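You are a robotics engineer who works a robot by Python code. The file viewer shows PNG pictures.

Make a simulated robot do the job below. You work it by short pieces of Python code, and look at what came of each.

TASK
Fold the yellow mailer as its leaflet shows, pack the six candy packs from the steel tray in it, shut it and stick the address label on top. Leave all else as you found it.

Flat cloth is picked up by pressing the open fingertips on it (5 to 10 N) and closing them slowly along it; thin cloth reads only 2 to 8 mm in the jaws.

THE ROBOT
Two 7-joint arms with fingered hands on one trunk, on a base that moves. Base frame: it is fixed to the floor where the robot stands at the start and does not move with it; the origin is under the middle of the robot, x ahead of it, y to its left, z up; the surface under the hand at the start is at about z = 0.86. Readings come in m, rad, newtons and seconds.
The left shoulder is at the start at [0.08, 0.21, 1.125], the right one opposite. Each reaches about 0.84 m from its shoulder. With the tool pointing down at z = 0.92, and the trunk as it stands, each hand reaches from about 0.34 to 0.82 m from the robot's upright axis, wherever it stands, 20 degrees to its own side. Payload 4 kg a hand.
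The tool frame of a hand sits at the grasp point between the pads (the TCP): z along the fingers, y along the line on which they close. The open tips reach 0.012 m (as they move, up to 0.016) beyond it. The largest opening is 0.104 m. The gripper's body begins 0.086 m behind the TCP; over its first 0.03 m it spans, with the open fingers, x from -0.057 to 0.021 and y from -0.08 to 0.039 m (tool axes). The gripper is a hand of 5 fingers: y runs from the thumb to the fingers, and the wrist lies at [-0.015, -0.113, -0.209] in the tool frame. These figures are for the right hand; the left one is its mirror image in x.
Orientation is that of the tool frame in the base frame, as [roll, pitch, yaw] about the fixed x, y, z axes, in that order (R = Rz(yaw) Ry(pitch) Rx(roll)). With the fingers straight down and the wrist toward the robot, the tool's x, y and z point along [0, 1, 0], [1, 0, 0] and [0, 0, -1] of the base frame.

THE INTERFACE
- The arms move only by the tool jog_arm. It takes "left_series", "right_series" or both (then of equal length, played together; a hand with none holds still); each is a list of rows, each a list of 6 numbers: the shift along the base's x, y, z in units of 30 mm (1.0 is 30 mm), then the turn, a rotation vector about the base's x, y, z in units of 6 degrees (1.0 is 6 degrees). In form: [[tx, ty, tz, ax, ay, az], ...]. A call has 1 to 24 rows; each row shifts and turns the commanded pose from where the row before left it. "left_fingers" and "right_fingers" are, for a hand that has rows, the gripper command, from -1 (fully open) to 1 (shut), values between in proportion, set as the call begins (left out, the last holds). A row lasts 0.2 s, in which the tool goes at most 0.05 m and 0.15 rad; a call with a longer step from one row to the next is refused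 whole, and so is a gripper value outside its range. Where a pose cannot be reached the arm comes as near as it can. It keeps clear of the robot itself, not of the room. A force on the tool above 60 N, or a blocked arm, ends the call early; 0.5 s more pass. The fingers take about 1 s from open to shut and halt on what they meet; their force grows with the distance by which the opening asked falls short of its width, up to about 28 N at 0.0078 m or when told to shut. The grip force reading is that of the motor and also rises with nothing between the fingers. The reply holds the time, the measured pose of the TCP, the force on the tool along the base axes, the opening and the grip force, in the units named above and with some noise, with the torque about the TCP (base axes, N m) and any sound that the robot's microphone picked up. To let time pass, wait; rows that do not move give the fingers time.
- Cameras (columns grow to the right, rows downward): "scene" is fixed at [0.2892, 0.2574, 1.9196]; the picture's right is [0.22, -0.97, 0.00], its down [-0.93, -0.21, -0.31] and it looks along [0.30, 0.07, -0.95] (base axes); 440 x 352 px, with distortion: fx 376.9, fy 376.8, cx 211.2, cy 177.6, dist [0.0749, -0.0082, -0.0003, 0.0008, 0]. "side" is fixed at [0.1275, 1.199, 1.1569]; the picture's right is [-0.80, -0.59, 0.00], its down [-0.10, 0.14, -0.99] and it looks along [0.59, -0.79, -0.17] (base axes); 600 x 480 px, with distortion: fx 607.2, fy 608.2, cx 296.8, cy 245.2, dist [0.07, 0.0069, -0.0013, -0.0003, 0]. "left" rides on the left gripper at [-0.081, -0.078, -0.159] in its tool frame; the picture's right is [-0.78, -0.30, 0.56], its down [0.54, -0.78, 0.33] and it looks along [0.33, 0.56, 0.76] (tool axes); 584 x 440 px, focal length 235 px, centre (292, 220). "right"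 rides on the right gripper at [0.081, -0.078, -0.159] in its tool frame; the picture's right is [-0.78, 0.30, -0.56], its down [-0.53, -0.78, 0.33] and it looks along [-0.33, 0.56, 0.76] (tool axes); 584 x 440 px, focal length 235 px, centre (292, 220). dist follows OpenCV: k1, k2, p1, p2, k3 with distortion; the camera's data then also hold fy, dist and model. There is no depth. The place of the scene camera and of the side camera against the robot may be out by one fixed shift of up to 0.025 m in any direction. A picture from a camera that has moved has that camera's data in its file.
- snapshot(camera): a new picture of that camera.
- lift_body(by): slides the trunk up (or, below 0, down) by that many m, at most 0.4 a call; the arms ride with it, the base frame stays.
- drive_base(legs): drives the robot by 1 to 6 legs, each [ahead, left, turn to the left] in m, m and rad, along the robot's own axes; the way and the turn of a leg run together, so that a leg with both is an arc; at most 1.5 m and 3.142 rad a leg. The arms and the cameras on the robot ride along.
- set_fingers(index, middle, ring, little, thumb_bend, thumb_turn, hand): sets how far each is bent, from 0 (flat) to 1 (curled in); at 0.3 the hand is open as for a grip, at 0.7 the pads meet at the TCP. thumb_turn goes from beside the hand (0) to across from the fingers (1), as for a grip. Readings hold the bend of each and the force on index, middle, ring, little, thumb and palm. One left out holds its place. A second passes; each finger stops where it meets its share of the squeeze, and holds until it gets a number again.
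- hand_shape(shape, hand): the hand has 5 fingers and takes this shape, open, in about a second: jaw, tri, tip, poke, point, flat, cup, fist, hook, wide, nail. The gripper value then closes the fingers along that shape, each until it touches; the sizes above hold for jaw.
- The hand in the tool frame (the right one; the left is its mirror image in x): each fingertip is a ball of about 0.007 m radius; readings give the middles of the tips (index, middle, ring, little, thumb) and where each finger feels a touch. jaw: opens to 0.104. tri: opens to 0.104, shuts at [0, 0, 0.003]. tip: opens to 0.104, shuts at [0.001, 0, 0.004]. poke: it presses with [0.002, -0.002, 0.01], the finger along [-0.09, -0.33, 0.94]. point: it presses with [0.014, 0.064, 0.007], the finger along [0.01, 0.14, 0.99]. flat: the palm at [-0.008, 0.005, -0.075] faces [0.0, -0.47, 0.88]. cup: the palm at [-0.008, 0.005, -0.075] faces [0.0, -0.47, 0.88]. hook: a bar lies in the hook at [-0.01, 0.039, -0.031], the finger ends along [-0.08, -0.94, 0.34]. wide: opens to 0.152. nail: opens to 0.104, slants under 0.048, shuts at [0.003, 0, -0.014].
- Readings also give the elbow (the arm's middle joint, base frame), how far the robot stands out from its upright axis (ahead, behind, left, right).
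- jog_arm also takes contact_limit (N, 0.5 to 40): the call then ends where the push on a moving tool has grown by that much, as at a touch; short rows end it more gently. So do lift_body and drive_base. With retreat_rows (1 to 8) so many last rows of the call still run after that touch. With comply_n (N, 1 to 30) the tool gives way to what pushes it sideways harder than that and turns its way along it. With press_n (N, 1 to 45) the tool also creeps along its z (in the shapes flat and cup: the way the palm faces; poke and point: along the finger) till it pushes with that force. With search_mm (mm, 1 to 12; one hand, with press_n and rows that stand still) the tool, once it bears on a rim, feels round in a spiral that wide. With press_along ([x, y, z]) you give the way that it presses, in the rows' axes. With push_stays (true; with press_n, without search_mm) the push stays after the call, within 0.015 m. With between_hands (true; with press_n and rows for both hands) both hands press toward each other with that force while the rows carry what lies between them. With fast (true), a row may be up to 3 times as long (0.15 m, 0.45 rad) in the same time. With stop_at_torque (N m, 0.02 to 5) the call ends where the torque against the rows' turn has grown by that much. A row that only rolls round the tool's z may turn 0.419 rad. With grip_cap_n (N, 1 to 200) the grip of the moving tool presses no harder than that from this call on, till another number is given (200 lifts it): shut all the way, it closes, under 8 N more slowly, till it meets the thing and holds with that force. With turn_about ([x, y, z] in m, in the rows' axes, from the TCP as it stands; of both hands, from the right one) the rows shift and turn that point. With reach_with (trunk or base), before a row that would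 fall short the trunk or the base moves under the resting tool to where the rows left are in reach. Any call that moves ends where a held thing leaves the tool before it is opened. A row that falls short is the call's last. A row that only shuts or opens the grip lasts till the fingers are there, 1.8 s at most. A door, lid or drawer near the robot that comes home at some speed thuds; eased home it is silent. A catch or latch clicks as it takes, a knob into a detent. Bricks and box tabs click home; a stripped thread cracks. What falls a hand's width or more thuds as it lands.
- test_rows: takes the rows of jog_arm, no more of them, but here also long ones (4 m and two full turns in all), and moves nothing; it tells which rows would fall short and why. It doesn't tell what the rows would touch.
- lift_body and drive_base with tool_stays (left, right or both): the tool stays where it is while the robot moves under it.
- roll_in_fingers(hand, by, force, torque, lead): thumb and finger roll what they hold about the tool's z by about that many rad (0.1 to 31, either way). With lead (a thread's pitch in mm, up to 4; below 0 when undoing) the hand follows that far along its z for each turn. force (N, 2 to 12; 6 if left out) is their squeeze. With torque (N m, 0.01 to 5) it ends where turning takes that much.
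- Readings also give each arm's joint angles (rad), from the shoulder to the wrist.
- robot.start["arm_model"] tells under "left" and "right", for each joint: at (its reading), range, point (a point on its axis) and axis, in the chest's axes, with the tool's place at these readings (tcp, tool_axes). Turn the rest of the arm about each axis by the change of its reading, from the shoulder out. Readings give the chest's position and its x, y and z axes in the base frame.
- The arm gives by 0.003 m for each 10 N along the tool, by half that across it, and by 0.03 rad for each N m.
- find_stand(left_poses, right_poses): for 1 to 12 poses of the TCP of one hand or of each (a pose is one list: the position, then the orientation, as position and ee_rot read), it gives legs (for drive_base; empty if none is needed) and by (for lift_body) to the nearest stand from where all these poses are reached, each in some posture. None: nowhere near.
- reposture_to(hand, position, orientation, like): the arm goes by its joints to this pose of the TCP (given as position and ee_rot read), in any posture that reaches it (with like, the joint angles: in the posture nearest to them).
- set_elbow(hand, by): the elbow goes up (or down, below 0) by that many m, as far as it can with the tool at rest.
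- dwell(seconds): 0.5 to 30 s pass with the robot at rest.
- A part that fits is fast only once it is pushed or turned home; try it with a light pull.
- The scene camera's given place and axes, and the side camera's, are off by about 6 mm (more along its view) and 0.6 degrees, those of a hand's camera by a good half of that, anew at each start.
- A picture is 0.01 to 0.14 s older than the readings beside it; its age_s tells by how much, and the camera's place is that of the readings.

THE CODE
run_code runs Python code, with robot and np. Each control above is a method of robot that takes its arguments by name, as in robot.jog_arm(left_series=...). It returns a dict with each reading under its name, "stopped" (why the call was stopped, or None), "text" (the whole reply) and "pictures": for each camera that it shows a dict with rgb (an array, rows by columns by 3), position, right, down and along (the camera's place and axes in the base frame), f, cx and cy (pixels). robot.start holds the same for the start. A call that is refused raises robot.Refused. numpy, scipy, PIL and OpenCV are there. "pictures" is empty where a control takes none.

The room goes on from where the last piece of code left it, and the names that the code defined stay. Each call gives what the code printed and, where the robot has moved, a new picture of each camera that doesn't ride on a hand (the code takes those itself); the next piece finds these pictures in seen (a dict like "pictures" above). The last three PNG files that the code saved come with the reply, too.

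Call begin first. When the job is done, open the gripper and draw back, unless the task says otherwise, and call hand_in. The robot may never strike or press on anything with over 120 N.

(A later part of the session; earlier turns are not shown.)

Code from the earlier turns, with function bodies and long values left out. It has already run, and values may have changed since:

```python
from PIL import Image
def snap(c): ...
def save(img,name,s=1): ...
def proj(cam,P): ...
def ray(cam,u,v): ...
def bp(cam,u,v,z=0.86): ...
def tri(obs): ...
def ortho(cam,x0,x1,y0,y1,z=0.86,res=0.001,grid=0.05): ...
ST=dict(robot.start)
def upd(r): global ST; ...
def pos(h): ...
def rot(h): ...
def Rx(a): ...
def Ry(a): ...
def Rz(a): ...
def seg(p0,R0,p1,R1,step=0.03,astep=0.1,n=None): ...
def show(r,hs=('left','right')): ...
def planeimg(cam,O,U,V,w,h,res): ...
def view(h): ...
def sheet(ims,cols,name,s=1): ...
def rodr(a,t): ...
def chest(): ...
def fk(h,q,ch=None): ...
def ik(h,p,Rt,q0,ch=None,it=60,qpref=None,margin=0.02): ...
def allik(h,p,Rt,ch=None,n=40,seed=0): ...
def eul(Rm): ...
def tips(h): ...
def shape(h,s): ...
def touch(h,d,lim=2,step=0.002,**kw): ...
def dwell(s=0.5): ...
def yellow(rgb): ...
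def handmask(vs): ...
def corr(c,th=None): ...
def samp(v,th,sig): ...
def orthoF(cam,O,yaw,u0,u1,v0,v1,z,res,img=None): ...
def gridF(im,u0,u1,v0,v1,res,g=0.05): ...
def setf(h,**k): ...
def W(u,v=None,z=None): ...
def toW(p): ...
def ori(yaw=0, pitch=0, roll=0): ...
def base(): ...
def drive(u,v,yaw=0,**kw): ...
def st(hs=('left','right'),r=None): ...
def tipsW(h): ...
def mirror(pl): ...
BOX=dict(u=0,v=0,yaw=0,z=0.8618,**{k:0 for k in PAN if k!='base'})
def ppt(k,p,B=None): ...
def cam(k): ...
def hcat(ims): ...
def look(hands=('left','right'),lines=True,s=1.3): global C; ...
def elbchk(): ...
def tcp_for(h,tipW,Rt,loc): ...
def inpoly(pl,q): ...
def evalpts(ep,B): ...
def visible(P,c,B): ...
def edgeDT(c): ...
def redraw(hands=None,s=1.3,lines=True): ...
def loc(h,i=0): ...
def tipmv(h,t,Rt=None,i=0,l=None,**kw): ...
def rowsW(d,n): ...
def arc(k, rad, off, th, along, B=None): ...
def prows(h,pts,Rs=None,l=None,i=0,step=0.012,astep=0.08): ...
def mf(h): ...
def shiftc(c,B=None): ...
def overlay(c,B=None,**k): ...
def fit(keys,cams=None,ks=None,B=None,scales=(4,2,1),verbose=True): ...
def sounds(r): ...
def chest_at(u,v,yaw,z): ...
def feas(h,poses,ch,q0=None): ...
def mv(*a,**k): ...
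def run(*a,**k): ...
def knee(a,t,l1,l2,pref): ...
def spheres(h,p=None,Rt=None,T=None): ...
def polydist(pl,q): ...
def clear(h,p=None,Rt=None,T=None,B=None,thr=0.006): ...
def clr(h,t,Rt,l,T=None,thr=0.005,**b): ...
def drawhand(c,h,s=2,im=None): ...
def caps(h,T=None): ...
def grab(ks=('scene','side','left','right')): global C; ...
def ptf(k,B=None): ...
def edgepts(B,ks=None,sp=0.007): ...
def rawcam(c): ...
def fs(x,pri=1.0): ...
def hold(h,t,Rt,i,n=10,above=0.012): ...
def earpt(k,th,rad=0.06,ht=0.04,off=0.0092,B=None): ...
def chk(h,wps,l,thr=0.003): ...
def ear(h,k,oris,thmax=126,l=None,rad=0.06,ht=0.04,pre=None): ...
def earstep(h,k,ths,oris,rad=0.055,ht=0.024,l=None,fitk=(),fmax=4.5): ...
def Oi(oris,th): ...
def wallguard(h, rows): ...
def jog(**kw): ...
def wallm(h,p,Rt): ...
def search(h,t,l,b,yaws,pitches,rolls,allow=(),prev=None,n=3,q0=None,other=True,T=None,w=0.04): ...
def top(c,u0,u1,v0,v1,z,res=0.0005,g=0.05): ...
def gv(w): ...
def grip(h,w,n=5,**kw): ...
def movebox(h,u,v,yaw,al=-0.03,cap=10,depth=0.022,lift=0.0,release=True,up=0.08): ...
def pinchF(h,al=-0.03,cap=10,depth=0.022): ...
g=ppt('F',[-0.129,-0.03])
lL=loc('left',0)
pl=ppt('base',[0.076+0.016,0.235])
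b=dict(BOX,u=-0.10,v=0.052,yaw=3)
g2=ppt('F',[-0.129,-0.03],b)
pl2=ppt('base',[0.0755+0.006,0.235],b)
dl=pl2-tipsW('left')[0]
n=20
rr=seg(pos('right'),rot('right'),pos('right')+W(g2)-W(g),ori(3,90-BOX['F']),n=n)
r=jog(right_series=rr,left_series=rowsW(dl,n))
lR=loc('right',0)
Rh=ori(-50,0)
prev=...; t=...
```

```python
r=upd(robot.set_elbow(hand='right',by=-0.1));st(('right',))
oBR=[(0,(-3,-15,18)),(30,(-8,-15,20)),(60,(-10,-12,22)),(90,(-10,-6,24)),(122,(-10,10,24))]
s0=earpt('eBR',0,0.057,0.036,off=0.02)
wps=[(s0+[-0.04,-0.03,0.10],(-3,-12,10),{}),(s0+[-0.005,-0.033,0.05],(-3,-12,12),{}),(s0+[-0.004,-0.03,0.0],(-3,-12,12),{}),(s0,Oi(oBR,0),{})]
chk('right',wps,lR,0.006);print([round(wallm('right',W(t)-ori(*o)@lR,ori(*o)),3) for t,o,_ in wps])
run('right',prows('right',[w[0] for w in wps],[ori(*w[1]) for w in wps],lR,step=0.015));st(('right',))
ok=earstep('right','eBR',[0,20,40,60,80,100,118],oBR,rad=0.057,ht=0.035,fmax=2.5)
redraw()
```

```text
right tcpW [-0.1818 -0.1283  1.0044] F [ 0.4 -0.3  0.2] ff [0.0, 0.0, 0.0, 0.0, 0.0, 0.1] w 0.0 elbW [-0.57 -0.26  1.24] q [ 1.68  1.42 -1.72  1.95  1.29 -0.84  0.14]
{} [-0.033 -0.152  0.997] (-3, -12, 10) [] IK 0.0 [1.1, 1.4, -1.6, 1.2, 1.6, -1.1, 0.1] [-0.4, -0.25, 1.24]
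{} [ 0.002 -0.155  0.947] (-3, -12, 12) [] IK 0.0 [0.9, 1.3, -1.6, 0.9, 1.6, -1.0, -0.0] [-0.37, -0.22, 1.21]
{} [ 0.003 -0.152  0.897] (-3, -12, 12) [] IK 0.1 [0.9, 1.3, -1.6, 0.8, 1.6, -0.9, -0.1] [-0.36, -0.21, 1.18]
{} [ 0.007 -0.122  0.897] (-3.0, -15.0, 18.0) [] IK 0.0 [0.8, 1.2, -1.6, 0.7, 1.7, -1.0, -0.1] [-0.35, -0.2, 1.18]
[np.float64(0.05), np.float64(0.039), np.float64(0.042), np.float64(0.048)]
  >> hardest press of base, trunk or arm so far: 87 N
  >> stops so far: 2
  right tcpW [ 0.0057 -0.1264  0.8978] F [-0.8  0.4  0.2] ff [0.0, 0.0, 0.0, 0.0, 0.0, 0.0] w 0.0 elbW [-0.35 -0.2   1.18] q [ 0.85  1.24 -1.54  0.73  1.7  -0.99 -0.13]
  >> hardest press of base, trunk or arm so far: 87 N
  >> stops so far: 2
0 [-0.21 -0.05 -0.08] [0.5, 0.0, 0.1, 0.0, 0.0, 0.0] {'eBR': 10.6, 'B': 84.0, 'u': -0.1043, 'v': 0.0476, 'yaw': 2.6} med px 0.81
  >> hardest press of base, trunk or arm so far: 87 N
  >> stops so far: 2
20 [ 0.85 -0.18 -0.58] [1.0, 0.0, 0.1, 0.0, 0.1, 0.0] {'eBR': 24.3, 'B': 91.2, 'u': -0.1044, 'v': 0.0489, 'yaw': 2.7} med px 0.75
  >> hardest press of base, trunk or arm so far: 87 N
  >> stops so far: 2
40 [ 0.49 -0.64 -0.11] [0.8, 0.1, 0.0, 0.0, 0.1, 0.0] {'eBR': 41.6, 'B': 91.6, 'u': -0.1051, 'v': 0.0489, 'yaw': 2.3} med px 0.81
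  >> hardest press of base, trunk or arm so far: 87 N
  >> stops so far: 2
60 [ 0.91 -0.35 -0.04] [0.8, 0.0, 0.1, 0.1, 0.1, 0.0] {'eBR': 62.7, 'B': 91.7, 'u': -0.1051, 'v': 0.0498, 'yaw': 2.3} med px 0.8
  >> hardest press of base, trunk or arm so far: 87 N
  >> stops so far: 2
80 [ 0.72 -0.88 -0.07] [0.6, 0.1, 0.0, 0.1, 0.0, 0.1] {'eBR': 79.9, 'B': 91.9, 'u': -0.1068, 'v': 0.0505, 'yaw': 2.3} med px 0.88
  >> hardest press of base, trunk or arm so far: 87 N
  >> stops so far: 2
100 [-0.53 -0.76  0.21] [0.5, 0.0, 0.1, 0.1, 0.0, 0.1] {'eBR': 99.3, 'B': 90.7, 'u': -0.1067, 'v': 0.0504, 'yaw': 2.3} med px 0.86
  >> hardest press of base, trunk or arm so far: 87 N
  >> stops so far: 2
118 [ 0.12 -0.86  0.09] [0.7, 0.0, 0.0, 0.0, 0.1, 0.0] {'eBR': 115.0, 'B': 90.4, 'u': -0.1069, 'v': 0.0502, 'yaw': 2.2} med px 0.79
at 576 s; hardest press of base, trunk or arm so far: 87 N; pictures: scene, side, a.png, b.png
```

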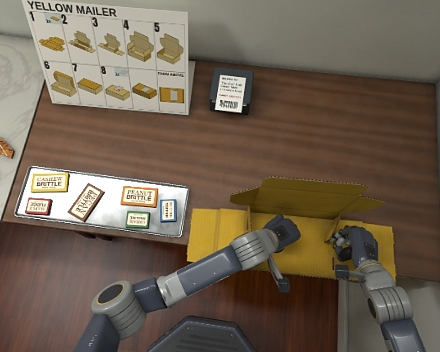

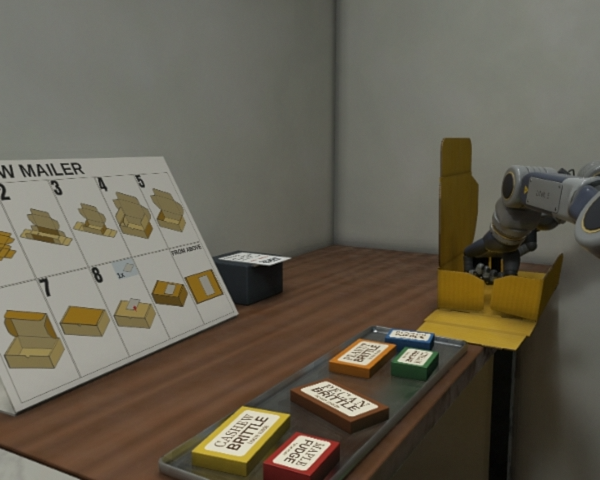

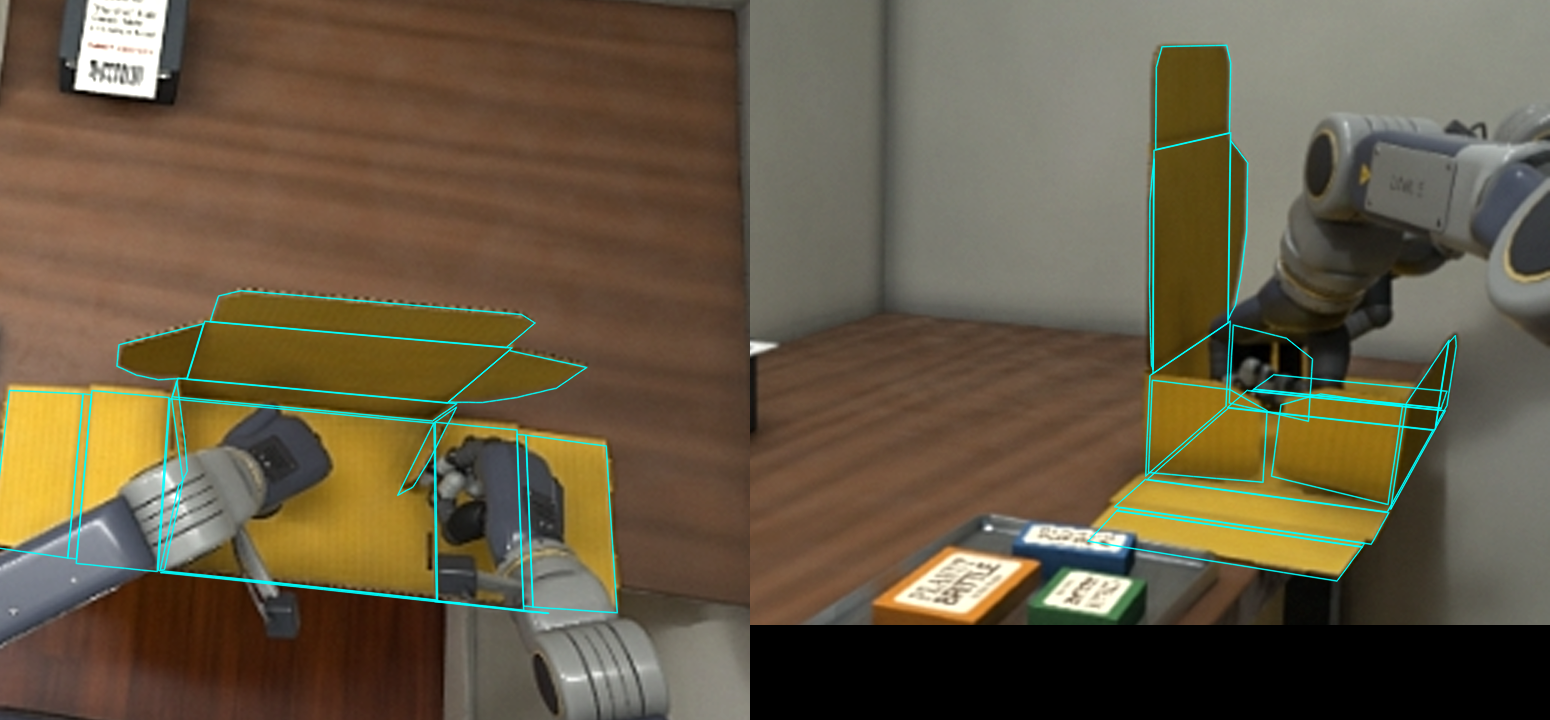

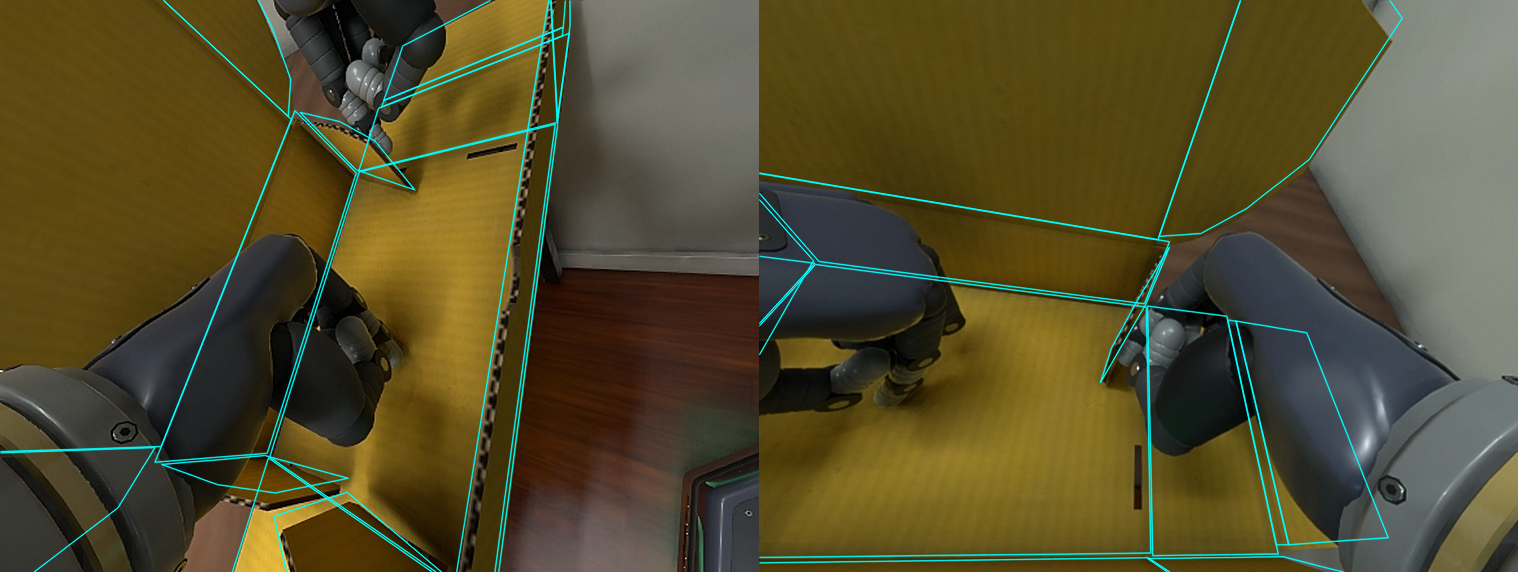

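```python
print(r['stopped']);print('\n'.join(l for l in r['text'].split('\n') if l.split(':')[0] not in robot.start or 'elbow' in l))
```

```text
None
left_still pressing with: 8
left_touch: [[-0.0047, 0.0038, 0.0113], -, -, -, -]
left_elbow: [0.2158, 0.4681, 1.0577]
right_elbow: [0.0279, -0.2484, 1.2371]
hardest press of base, trunk or arm so far: 87 N
stops so far: 2
at 576 s; hardest press of base, trunk or arm so far: 87 N; pictures: none, as the robot has not moved
```

```python
import re
NST=2
def upd(r):
    global NST
    for k,v in r.items():
        if k!='pictures': ST[k]=v
    m=re.search(r'stops so far: (\d+)',r['text'])
    if m and int(m.group(1))!=NST:
        NST=int(m.group(1));print('!!! NEW STOP',NST,r['stopped'],[l for l in r['text'].split('\n') if l.split(':')[0] not in robot.start])
    else:
        for l in r['text'].split('\n'):
            k=l.split(':')[0]
            if k not in robot.start and l.strip() and not any(s in l for s in('joints allow','mean force','_touch','stopped in row','still pressing','hardest press','stops so far')): print('  >>',l)
    return r
def sounds(r): pass
earstep('right','eBR',[118,126],oBR,rad=0.057,ht=0.035,fmax=2.5)
run('right',prows('right',[earpt('eBR',t,0.057,0.036) for t in (105,85)]+[earpt('eBR',85,0.057,0.04,off=0.035)],ori(-10,0,22),lR,step=0.012))
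ti=tipsW('right')[0];run('right',prows('right',[ti+[-0.01,-0.02,0.04],ti+[-0.03,-0.03,0.10]],ori(0,0,10),lR,step=0.015))
BOX['eBR']=90;grab();fit(['eBR','u','v','yaw','B','F'],scales=(6,3,1))
shape('right','point');dwell(1.2);setf('right',index=0);dwell(0.7);lR=loc('right',0);print(ST['right_fingertips']);st(('right',))
prev=np.array([15,-8,0])
for th,of in((0,0.025),(0,0.0092),(30,0.0092),(60,0.0092),(90,0.0092),(124,0.0092)):
    t=earpt('eFR',th,0.056,0.028,of);rs=search('right',t,lR,{'eFR':th},range(0,91,10),range(-24,7,6),(0,10,20),[('eFR',('indexD','indexM'))],prev,n=1)
    print(th,np.round(t,3),rs);prev=np.array(rs[0][0]) if rs else prev
```

```text
118 [ 0.02 -0.57 -0.29] [0.5, 0.0, 0.0, 0.1, 0.0, 0.0] {'eBR': 114.6, 'B': 90.1, 'u': -0.1068, 'v': 0.0503, 'yaw': 2.2} med px 0.78
126 [-0.51 -0.25  0.24] [0.4, 0.1, 0.0, 0.0, 0.0, 0.1] {'eBR': 120.6, 'B': 89.7, 'u': -0.1069, 'v': 0.0499, 'yaw': 2.3} med px 0.78
!! right elbow near wall [-0.513 -0.269  1.241]
{'eBR': 89.6, 'u': -0.1062, 'v': 0.0502, 'yaw': 2.4, 'B': 89.3, 'F': 85.4} med px 0.85
[[0.0094, 0.0778, -0.0072], [-0.0087, -0.0068, -0.0571], [-0.0253, -0.0089, -0.0616], [-0.0362, -0.0101, -0.067], [0.017, 0.0309, -0.0272]]
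  right tcpW [-0.1078 -0.1419  1.0055] F [0.3 0.3 0.5] ff [0.0, 0.0, 0.0, 0.1, 0.0, 0.1] w 0.0363 elbW [-0.51 -0.27  1.24] q [ 1.47  1.44 -1.69  1.65  1.46 -0.8   0.24]
0 [-0.207 -0.129  0.889] [((10, -6, 0), [], 178, [1.8, 1.5, -2.2, 1.9, 1.2, -0.5, 0.1])]
0 [-0.191 -0.129  0.891] [((10, -6, 0), [(0, 'eFR', 'indexD'), (9, 'eFR', 'indexM')], 168, [1.8, 1.4, -2.1, 1.9, 1.2, -0.6, 0.0])]
30 [-0.162 -0.125  0.893] [((10, -6, 0), [(0, 'eFR', 'indexD'), (8, 'eFR', 'indexM')], 150, [1.8, 1.3, -2.0, 1.9, 1.1, -0.7, 0.1])]
60 [-0.138 -0.108  0.895] [((10, 0, 0), [(0, 'eFR', 'indexD'), (6, 'eFR', 'indexM')], 133, [1.8, 1.3, -2.1, 1.8, 1.0, -0.6, 0.1])]
90 [-0.126 -0.081  0.896] [((30, 6, 0), [(0, 'eFR', 'indexD'), (6, 'eFR', 'indexM'), (12, 'eFR', 'indexP')], 123, [1.7, 1.1, -1.9, 1.6, 1.6, -0.6, -0.8])]
124 [-0.131 -0.048  0.896] [((60, 0, 10), [(0, 'eFR', 'indexD'), (8, 'eFR', 'indexM')], 93, [1.3, 1.2, -1.7, 1.2, 1.9, -1.2, -1.3])]
at 588 s; hardest press of base, trunk or arm so far: 87 N; pictures: scene, side
```

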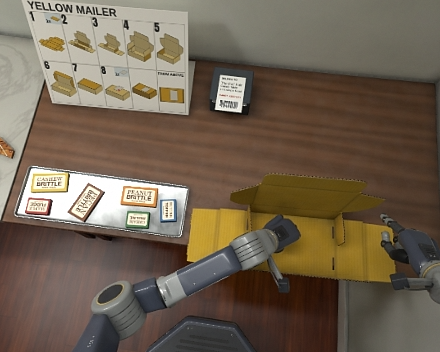

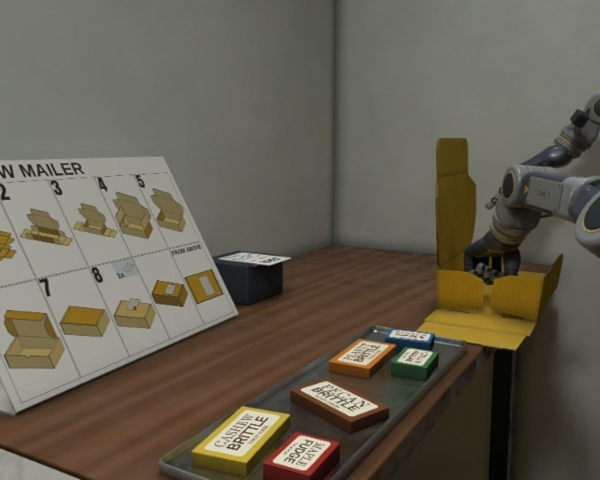

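```python
jog(left_series=rowsW([0,0,0.012],3)+rowsW([0,0,0.11],6))
drive(-0.60,0.29);drive(-0.68,0.29)
p=W(-0.17,-0.10,1.02);Rt=ori(15,0)
sol=allik('right',p,Rt,n=30)
for mg,q,el in sol[:10]: print(round(mg,2),np.round(q,2),np.round(toW(el),2))
st();print(ST['right_fingertips'])
```

```text
base [-0.601  0.293  0.072] None
base [-0.678  0.289 -0.1  ] None
0.52 [ 1.17  0.84 -0.85  1.58  0.92 -1.49 -0.32] [-0.53 -0.13  1.07]
0.42 [ 1.03  0.75 -0.63  1.58  0.8  -1.58 -0.41] [-0.51 -0.1   1.05]
0.4 [-0.2   1.41  1.58  1.59 -0.77 -1.61 -1.64] [-0.31  0.15  1.23]
0.33 [ 0.85  0.69 -0.36  1.58  0.66 -1.67 -0.51] [-0.49 -0.06  1.03]
0.29 [ 0.74  0.67 -0.2   1.59  0.58 -1.72 -0.57] [-0.47 -0.04  1.03]
0.29 [ 0.73  0.67 -0.19  1.58  0.57 -1.72 -0.57] [-0.47 -0.04  1.03]
0.24 [ 0.58  0.66  0.02  1.58  0.47 -1.77 -0.66] [-0.46 -0.02  1.03]
0.23 [-0.04  1.94  2.16  1.58  1.87  1.13  1.21] [-0.32  0.1   1.39]
0.19 [-0.12  1.02  1.15  1.58 -0.32 -1.81 -1.29] [-0.35  0.12  1.11]
0.16 [-0.    0.87  0.9   1.58 -0.09 -1.85 -1.11] [-0.38  0.09  1.07]
  left tcpW [-0.179   0.1279  0.9877] F [-0.2  0.3  0.2] ff [0.1, 0.1, 0.0, 0.1, 0.0, 0.0] w 0.0 elbW [-0.37  0.48  1.09] q [-0.15  0.93 -0.9   1.29  0.6  -1.25  0.2 ]
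  right tcpW [-0.1833 -0.0917  1.0048] F [-0.1  0.4  0.2] ff [0.1, 0.0, 0.0, 0.0, 0.0, 0.0] w 0.0374 elbW [-0.59 -0.22  1.24] q [ 1.47  1.44 -1.69  1.65  1.46 -0.8   0.24]
[[0.0101, 0.0785, -0.0084], [-0.0087, -0.0068, -0.0571], [-0.0253, -0.0089, -0.0616], [-0.0362, -0.0101, -0.067], [0.017, 0.0309, -0.0272]]
at 594 s; hardest press of base, trunk or arm so far: 87 N; pictures: scene, side
```

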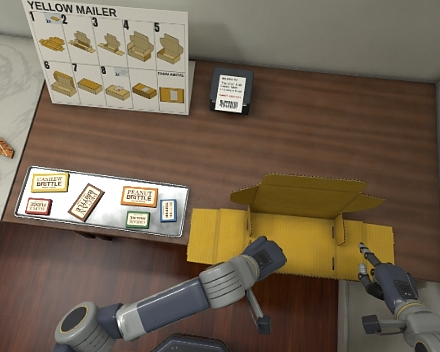

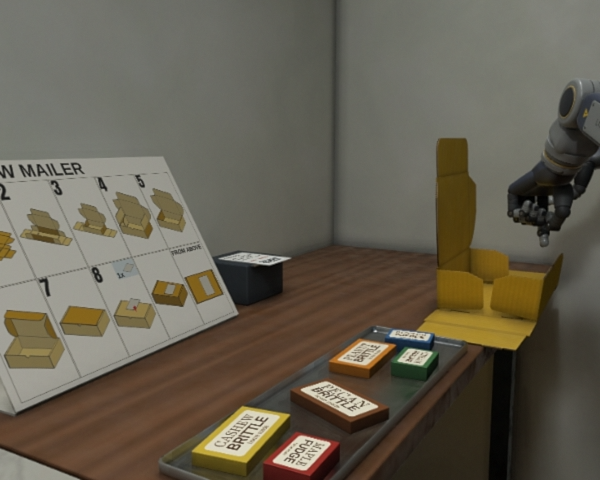

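```python
r=upd(robot.set_elbow(hand='right',by=-0.17));print(r['stopped']);st(('right',))
setf('right',index=0);dwell(0.5);lR=loc('right',0);print(lR)
grab();fit(['eBR','u','v','yaw','B','F','ou','ov'],scales=(6,3,1))
t=ppt('base',[0.0,0.025,0.0088]);Rh=ori(-45,0);print(clr('left',t,Rh,lL,thr=0.015),feas('left',[(t,Rh,lL)],chest()))
tipmv('left',t+[0,0,0.12],Rh);hold('left',t,Rh,0,n=8)
oFR=[(0,(12,-6,0)),(30,(12,-6,0)),(60,(18,-3,0)),(90,(35,0,3)),(126,(58,0,8))]
s0=earpt('eFR',0,0.056,0.028,off=0.025)
wps=[(s0+[-0.02,0,0.10],Oi(oFR,0),{}),(s0+[-0.01,0,0.03],Oi(oFR,0),{}),(s0,Oi(oFR,0),{})]
chk('right',wps+[(earpt('eFR',th,0.056,0.028),Oi(oFR,th),{'eFR':th}) for th in(30,60,90,122)],lR,0.006)
```

```text
None
  right tcpW [-0.1842 -0.091   1.0048] F [-0.1 -0.4  0.1] ff [0.1, 0.1, 0.1, 0.0, 0.1, 0.1] w 0.0381 elbW [-0.56 -0.14  1.07] q [ 1.35  0.85 -1.06  1.65  0.99 -1.36  0.01]
[ 0.0097  0.0829 -0.0115]
{'eBR': 91.7, 'u': -0.1072, 'v': 0.0496, 'yaw': 2.4, 'B': 89.4, 'F': 85.3, 'ou': -0.0, 'ov': 0.0027} med px 0.65
[(-1, 'base', 'indexD'), (3, 'table', 'indexD'), (12, 'B', 'littleP'), (12, 'lid', 'littleP'), (13, 'B', 'littleM'), (14, 'lid', 'littleM')] [(np.float64(0.1), [-0.5, 1.0, -0.8, 0.5, 0.7, -0.8, 0.1], [-0.37, 0.4, 1.11])]
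hold left [1.0, -0.6, 5.2] [-0.1172  0.0762  0.8708]
{} [-0.228 -0.13   0.989] (12.0, -6.0, 0.0) [] IK 0.0 [1.7, 0.8, -1.2, 1.8, 1.1, -1.5, -0.4] [-0.65, -0.13, 1.06]
{} [-0.218 -0.13   0.919] (12.0, -6.0, 0.0) [] IK 0.0 [1.8, 0.7, -1.3, 1.7, 1.0, -1.4, -0.5] [-0.66, -0.1, 1.04]
{} [-0.208 -0.13   0.889] (12.0, -6.0, 0.0) [] IK 0.0 [1.8, 0.7, -1.3, 1.6, 0.9, -1.3, -0.6] [-0.65, -0.1, 1.04]
{'eFR': 30} [-0.163 -0.126  0.893] (12.0, -6.0, 0.0) [(3, 'eFR', 'indexD')] IK 0.0 [1.6, 0.7, -1.3, 1.5, 0.9, -1.2, -0.5] [-0.61, -0.12, 1.05]
{'eFR': 60} [-0.139 -0.108  0.895] (18.0, -3.0, 0.0) [(2, 'eFR', 'indexD')] IK 0.0 [1.5, 0.8, -1.2, 1.4, 1.0, -1.2, -0.6] [-0.6, -0.13, 1.06]
{'eFR': 90} [-0.127 -0.081  0.896] (35.0, 0.0, 3.0) [(2, 'eFR', 'indexD')] IK 0.0 [1.3, 0.9, -1.2, 1.2, 1.3, -1.2, -1.0] [-0.56, -0.14, 1.08]
{'eFR': 122} [-0.131 -0.05   0.896] (55.44444444444444, 0.0, 7.444444444444445) [(1, 'eFR', 'indexD')] IK 0.0 [1.0, 1.0, -1.2, 0.8, 1.6, -1.4, -1.4] [-0.49, -0.15, 1.11]
at 604 s; hardest press of base, trunk or arm so far: 87 N; pictures: scene, side
```

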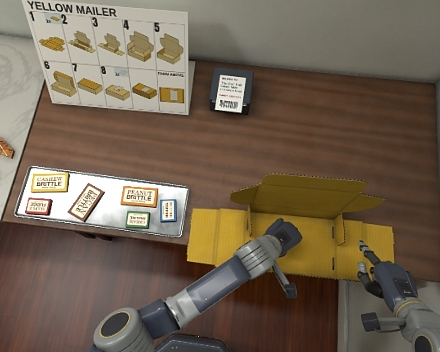

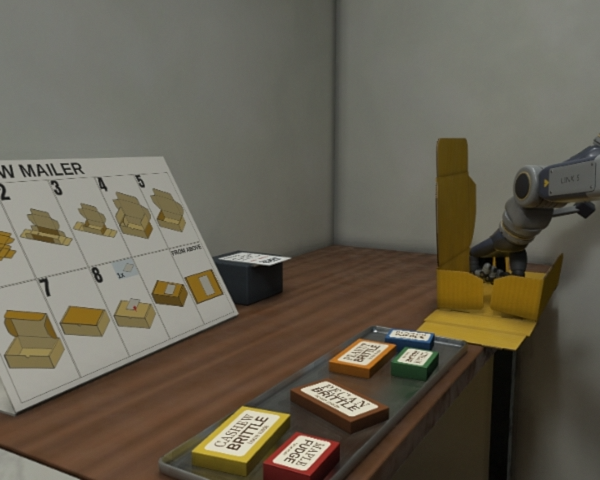

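```python
lR=loc('right',0);print(lR,loc('left',0))
run('right',prows('right',[w[0] for w in wps],[ori(*w[1]) for w in wps],lR,step=0.015));st(('right',))
ok=earstep('right','eFR',[0,20,40,60,80,100,114,124],oFR,rad=0.056,ht=0.028,fmax=2.5)
if ok:
    run('right',prows('right',[earpt('eFR',t,0.056,0.028) for t in (105,85)]+[earpt('eFR',85,0.056,0.03,off=0.035)],ori(35,0,3),lR,step=0.012))
    ti=tipsW('right')[0];run('right',prows('right',[ti+[-0.01,-0.02,0.04],ti+[-0.03,-0.03,0.10]],ori(15,0,0),lR,step=0.015))
    BOX['eFR']=90;grab();fit(['eFR','eBR','eFL','eBL','u','v','yaw','B','F'],scales=(6,3,1))
redraw()
```

```text
[ 0.0094  0.0803 -0.009 ] [-0.0046 -0.0094 -0.0004]
  right tcpW [-0.2846 -0.1562  0.8893] F [ 0.4 -0.1 -0.4] ff [0.0, 0.0, 0.1, 0.0, 0.0, 0.1] w 0.0376 elbW [-0.62 -0.05  1.01] q [ 1.62  0.5  -1.02  1.61  0.79 -1.44 -0.71]
0 [ 0.16  0.54 -0.07] [0.1, 0.0, 0.0, 0.1, 0.1, 0.0] {'eFR': 0.4, 'F': 84.6, 'u': -0.107, 'v': 0.0493, 'yaw': 2.7} med px 0.69
20 [-0.64 -0.05 -0.32] [0.5, 0.1, 0.1, 0.0, 0.0, 0.1] {'eFR': 11.3, 'F': 84.8, 'u': -0.1066, 'v': 0.0493, 'yaw': 2.6} med px 0.65
40 [-0.76 -0.2  -0.25] [1.2, 0.1, 0.1, 0.1, 0.0, 0.1] {'eFR': 30.5, 'F': 90.9, 'u': -0.1049, 'v': 0.0491, 'yaw': 3.0} med px 0.65
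60 [-0.57 -1.22  0.13] [1.2, 0.0, 0.0, 0.0, 0.0, 0.0] {'eFR': 46.1, 'F': 90.2, 'u': -0.1051, 'v': 0.0492, 'yaw': 3.0} med px 0.66
80 [-0.24 -1.17 -0.05] [1.3, 0.1, 0.0, 0.0, 0.1, 0.1] {'eFR': 77.4, 'F': 87.6, 'u': -0.1054, 'v': 0.0494, 'yaw': 3.0} med px 0.7
100 [ 0.27 -0.46  0.08] [0.6, 0.0, 0.1, 0.0, 0.1, 0.1] {'eFR': 104.6, 'F': 85.2, 'u': -0.1051, 'v': 0.0492, 'yaw': 3.1} med px 0.75
114 [ 0.32 -0.46  0.11] [0.7, 0.0, 0.0, 0.0, 0.1, 0.1] {'eFR': 114.3, 'F': 84.5, 'u': -0.1058, 'v': 0.0497, 'yaw': 3.1} med px 0.76
124 [ 0.22 -0.76  0.52] [0.6, 0.0, 0.0, 0.1, 0.0, 0.0] {'eFR': 122.5, 'F': 82.8, 'u': -0.1057, 'v': 0.05, 'yaw': 3.0} med px 0.77
{'eFR': 97.3, 'eBR': 89.9, 'eFL': 99.3, 'eBL': 97.6, 'u': -0.1047, 'v': 0.0495, 'yaw': 2.7, 'B': 89.6, 'F': 82.0} med px 0.57
at 631 s; hardest press of base, trunk or arm so far: 87 N; pictures: scene, side, a.png, b.png
```

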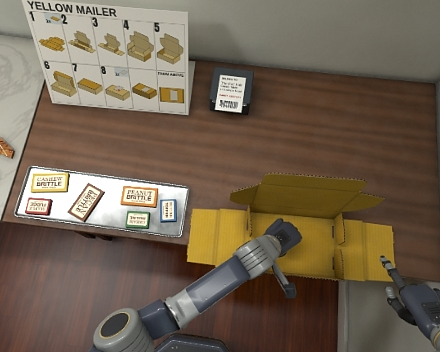

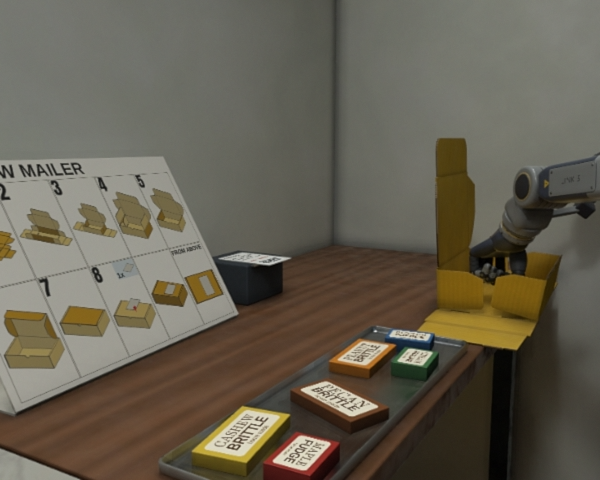

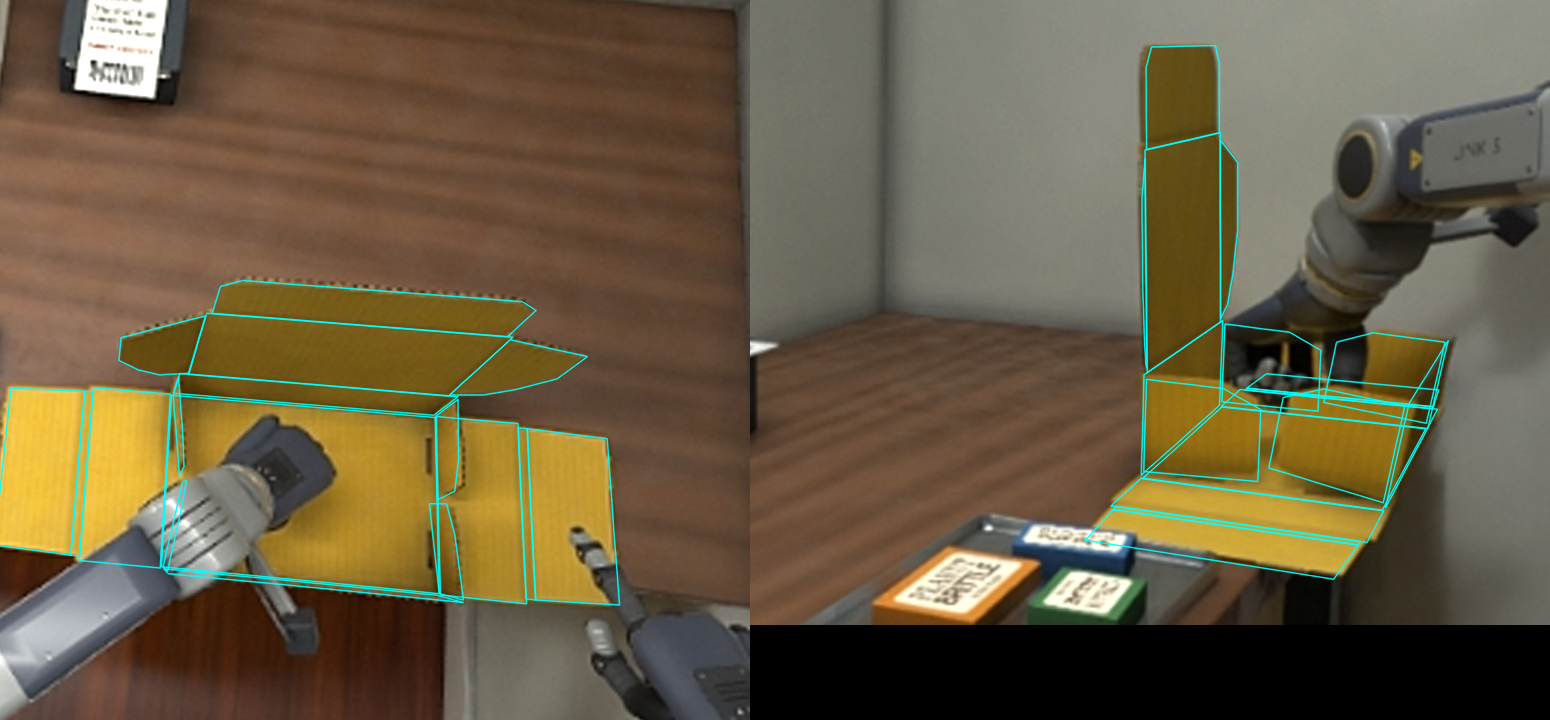

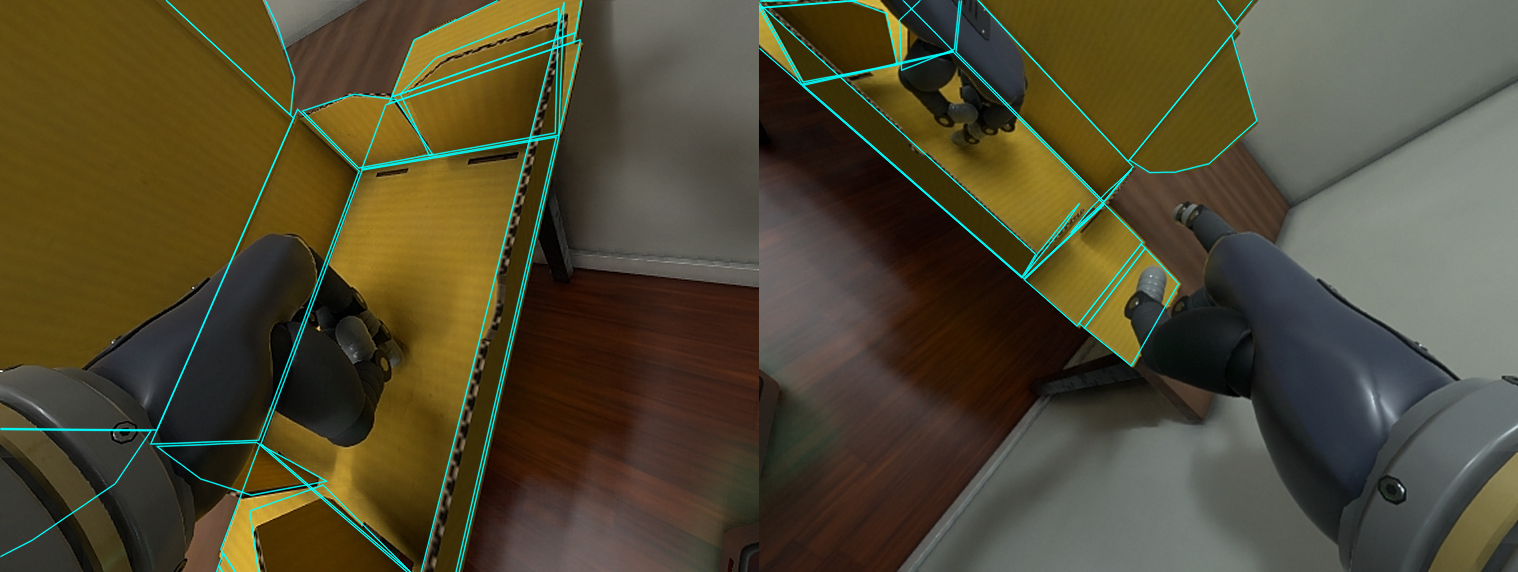

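```python
def sidept(k,th,rad,uu,off=0.0095,B=None):
    b=dict(B or BOX);s=1 if k[-1]=='L' else -1;b[k]=th
    return ppt(k,[uu,s*(0.123+rad),-off],b)
lR=loc('right',0);print(lR,tipsW('left')[0],ST['left_ft_force'])
r=jog(left_series=[[0]*6]*6,press_n=14,press_along=[0,0,-1],push_stays=True);print(ST['left_ft_force'],tipsW('left')[0])
Ro=(12,25,0)
p0=sidept('SR',0,0.06,-0.068,off=0.024);print(p0)
wps=[(p0+[-0.06,0,0.10],Ro,{}),(p0+[-0.05,0,0],Ro,{}),(p0,Ro,{})]+[(sidept('SR',th,0.06,uu),o,{'SR':th}) for th,uu,o in[(5,-0.068,Ro),(20,-0.064,Ro),(45,-0.058,(15,22,5)),(70,-0.055,(20,18,10)),(88,-0.055,(22,15,10))]]
chk('right',wps,lR,0.008);print([round(wallm('right',W(t)-ori(*o)@lR,ori(*o)),3) for t,o,_ in wps])
```

```text
[ 0.0119  0.0965 -0.0243] [-0.11534921  0.07609385  0.87140616] [1.2, 0.0, 7.2]
[2.0, 1.2, 14.1] [-0.11558679  0.0742202   0.87074469]
[-0.16414273 -0.13646683  0.8378    ]
{} [-0.224 -0.136  0.938] (12, 25, 0) [] IK 0.0 [1.8, 0.2, -0.8, 1.5, 1.2, -1.4, -1.4] [-0.62, 0.04, 0.98]
{} [-0.214 -0.136  0.838] (12, 25, 0) [] IK 0.0 [1.8, 0.2, -0.8, 1.1, 1.3, -1.2, -1.7] [-0.62, 0.03, 0.98]
{} [-0.164 -0.136  0.838] (12, 25, 0) [(8, 'table', 'indexD')] IK 0.0 [1.6, 0.3, -0.8, 1.1, 1.4, -1.0, -1.6] [-0.62, -0.0, 0.99]
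{'SR': 5} [-0.164 -0.137  0.858] (12, 25, 0) [(-2, 'SR', 'indexD'), (2, 'SR', 'indexM'), (4, 'TR', 'indexD'), (8, 'table', 'indexD')] IK 0.0 [1.6, 0.3, -0.8, 1.1, 1.3, -1.0, -1.6] [-0.62, 0.0, 0.99]
{'SR': 20} [-0.16  -0.136  0.873] (12, 25, 0) [(-2, 'SR', 'indexD'), (-1, 'SR', 'indexM'), (3, 'TR', 'indexD'), (4, 'TR', 'indexM')] IK 0.0 [1.6, 0.3, -0.8, 1.2, 1.3, -1.0, -1.5] [-0.61, 0.01, 0.98]
{'SR': 45} [-0.155 -0.126  0.898] (15, 22, 5) [(-2, 'SR', 'indexM'), (-1, 'SR', 'indexD'), (0, 'TR', 'indexM'), (1, 'TR', 'indexD'), (4, 'IR', 'indexM'), (6, 'IR', 'indexD')] IK 0.0 [1.6, 0.4, -0.8, 1.2, 1.3, -1.1, -1.3] [-0.61, -0.02, 0.99]
{'SR': 70} [-0.153 -0.107  0.916] (20, 18, 10) [(1, 'SR', 'indexD'), (4, 'SR', 'indexM'), (4, 'TR', 'indexM'), (5, 'TR', 'indexD'), (7, 'IR', 'indexM')] IK 0.0 [1.5, 0.5, -0.9, 1.3, 1.3, -1.3, -1.1] [-0.61, -0.05, 1.0]
{'SR': 88} [-0.153 -0.089  0.923] (22, 15, 10) [(0, 'SR', 'indexD'), (7, 'TR', 'indexD'), (8, 'SR', 'indexM'), (8, 'TR', 'indexM')] IK 0.0 [1.5, 0.5, -0.9, 1.3, 1.2, -1.3, -1.1] [-0.61, -0.05, 1.0]
[np.float64(0.037), np.float64(0.037), np.float64(0.037), np.float64(0.036), np.float64(0.036), np.float64(0.027), np.float64(0.017), np.float64(0.028)]
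at 633 s; hardest press of base, trunk or arm so far: 87 N; pictures: scene, side
```

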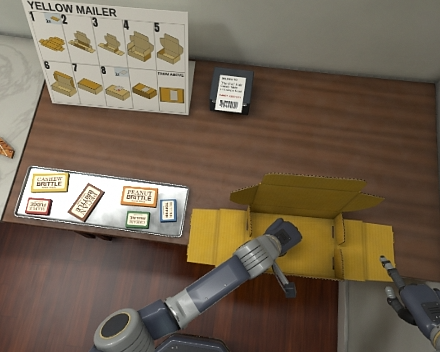

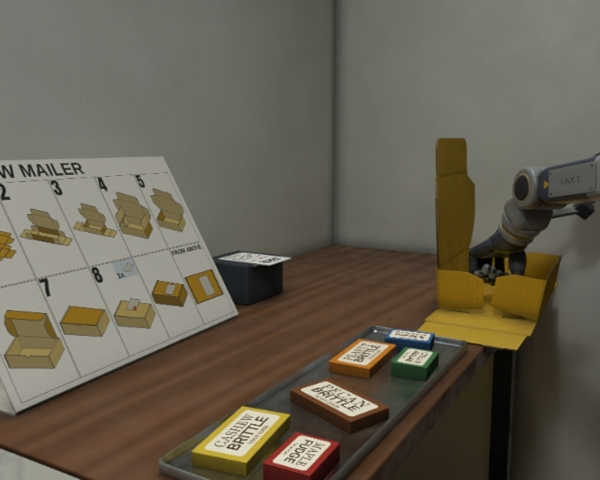

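```python
run('right',prows('right',[w[0] for w in wps[:2]],[ori(*w[1]) for w in wps[:2]],lR,step=0.02))
r=run('right',prows('right',[wps[2][0]],ori(*Ro),lR,step=0.005),contact_limit=2);print(tipsW('right')[0],mf('right'))
for t,o,b in wps[3:6]+[(sidept('SR',65,0.06,-0.055),(19,19,9),{'SR':65})]:
    run('right',prows('right',[t],ori(*o),lR,step=0.005,astep=0.04));F=mf('right')
    BOX.update(b);grab();print(b,F,ST['right_finger forces'],ST['left_ft_force'],end=' ');fit(['SR','u','v','yaw','B','F'],scales=(8,4,2,1))
    if np.linalg.norm(F)>6: break
redraw()
```

```text
[-0.16542005 -0.13718999  0.83788094] [0.01 0.32 0.29]
{'SR': 5} [-0.61 -0.33 -0.77] [1.5, 0.1, 0.1, 0.0, 0.0, 0.1] [2.2, 0.8, 13.8] {'SR': 6.9, 'u': -0.1048, 'v': 0.0491, 'yaw': 2.8, 'B': 89.6, 'F': 82.1} med px 0.59
{'SR': 20} [ 0.27 -0.55 -1.16] [1.6, 0.2, 0.0, 0.0, 0.1, 0.0] [1.7, 1.6, 15.3] {'SR': 18.1, 'u': -0.1045, 'v': 0.049, 'yaw': 2.7, 'B': 89.6, 'F': 81.8} med px 0.57
{'SR': 45} [-1.27 -1.32 -1.74] [2.4, 0.0, 0.0, 0.0, 0.1, 0.0] [2.1, 1.3, 14.8] {'SR': 40.7, 'u': -0.1044, 'v': 0.0493, 'yaw': 2.9, 'B': 89.5, 'F': 82.1} med px 0.61
{'SR': 65} [-0.48 -1.09 -1.11] [1.9, 0.1, 0.0, 0.0, 0.1, 0.1] [-0.2, 1.3, 14.9] {'SR': 59.5, 'u': -0.1047, 'v': 0.0496, 'yaw': 3.0, 'B': 88.6, 'F': 82.3} med px 0.7
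at 647 s; hardest press of base, trunk or arm so far: 87 N; pictures: scene, side, a.png, b.png
```

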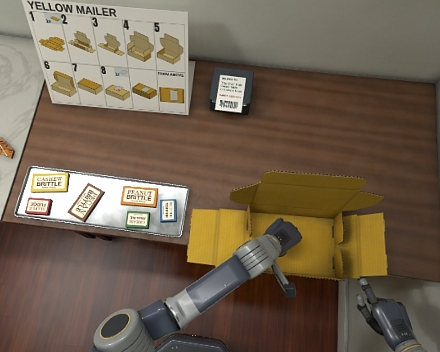

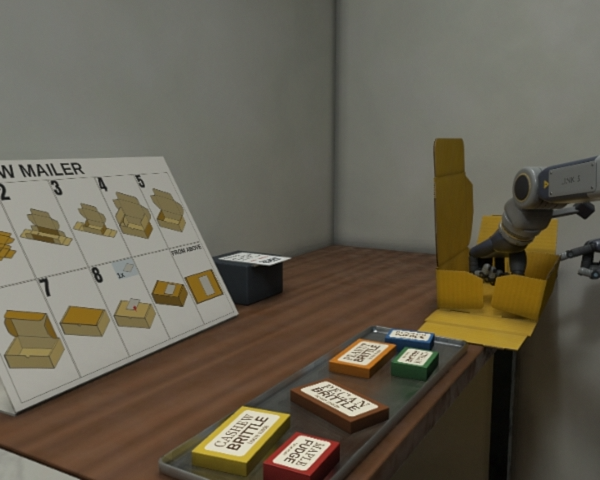

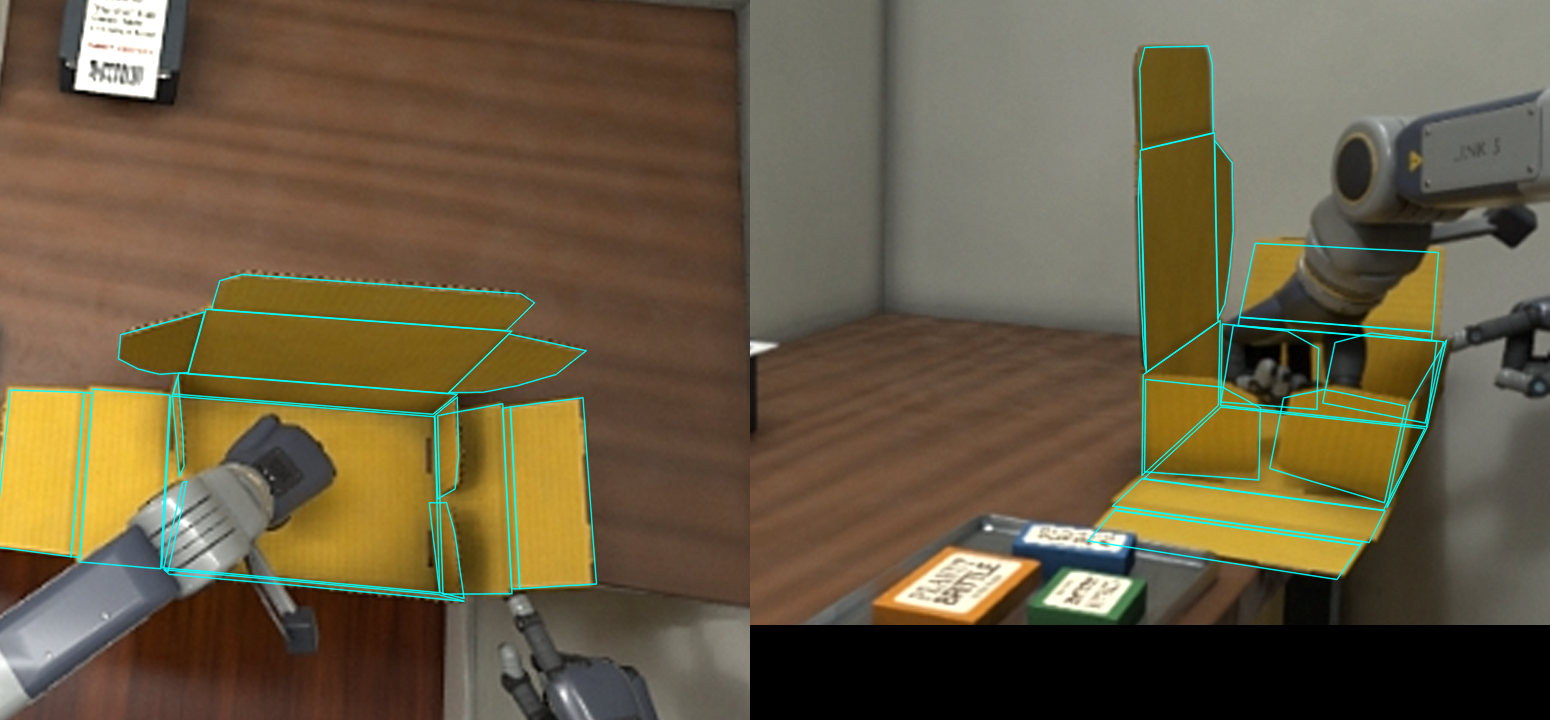

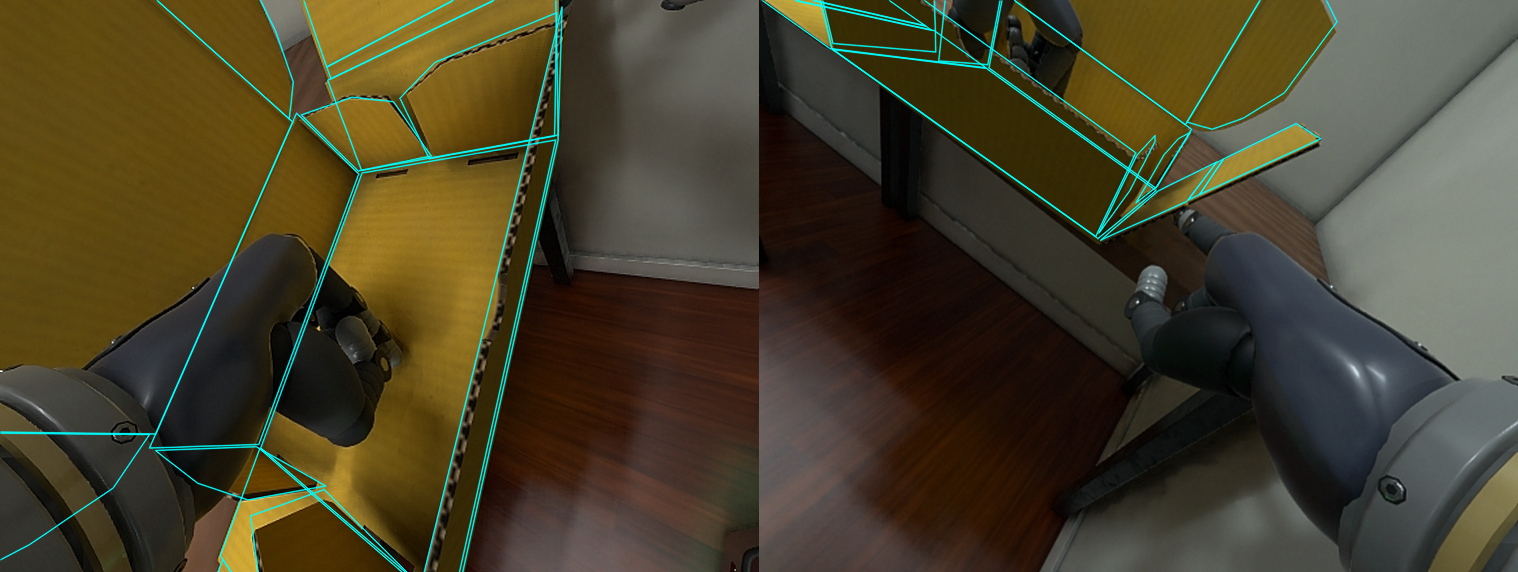

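```python
for th in(78,88,95):
    run('right',prows('right',[sidept('SR',th,0.06,-0.05)],ori(22,15,10),lR,step=0.004,astep=0.04));F=mf('right')
    BOX['SR']=th-5;grab();print(th,F,ST['right_finger forces'],ST['left_ft_force'],end=' ');fit(['SR','u','v','yaw','B','F','eFR','eBR'],scales=(6,3,1))
    if np.linalg.norm(F)>5: break
redraw(hands=[]);Image.open('a.png').save('a0.png')
run('right',prows('right',[sidept('SR',th,0.06,-0.05) for th in(80,65,50)]+[sidept('SR',50,0.06,-0.12,off=0.02)],ori(18,15,5),lR,step=0.008))
BOX['SR']=63;grab();fit(['SR','u','v','yaw','B','F','eFR','eBR'],scales=(8,4,2,1));redraw()
```

```text
78 [ 0.57 -1.79 -1.16] [1.9, 0.0, 0.0, 0.1, 0.1, 0.0] [-1.1, 2.0, 14.9] {'SR': 71.9, 'u': -0.104, 'v': 0.0497, 'yaw': 2.9, 'B': 88.7, 'F': 81.7, 'eFR': 98.0, 'eBR': 90.7} med px 0.65
88 [ 0.52 -1.21 -0.49] [1.3, 0.0, 0.0, 0.0, 0.0, 0.1] [0.3, 1.1, 15.0] {'SR': 81.7, 'u': -0.1034, 'v': 0.0489, 'yaw': 3.1, 'B': 88.9, 'F': 81.4, 'eFR': 97.8, 'eBR': 91.1} med px 0.66
95 [-0.49 -1.26 -0.31] [1.2, 0.0, 0.0, 0.0, 0.0, 0.0] [0.7, 1.0, 13.1] {'SR': 86.2, 'u': -0.1041, 'v': 0.0478, 'yaw': 3.0, 'B': 88.6, 'F': 80.8, 'eFR': 96.4, 'eBR': 94.7} med px 0.67
{'SR': 56.2, 'u': -0.1051, 'v': 0.0479, 'yaw': 3.0, 'B': 88.3, 'F': 81.7, 'eFR': 100.0, 'eBR': 90.9} med px 0.74
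at 657 s; hardest press of base, trunk or arm so far: 87 N; pictures: scene, side, a0.png, a.png, b.png
```

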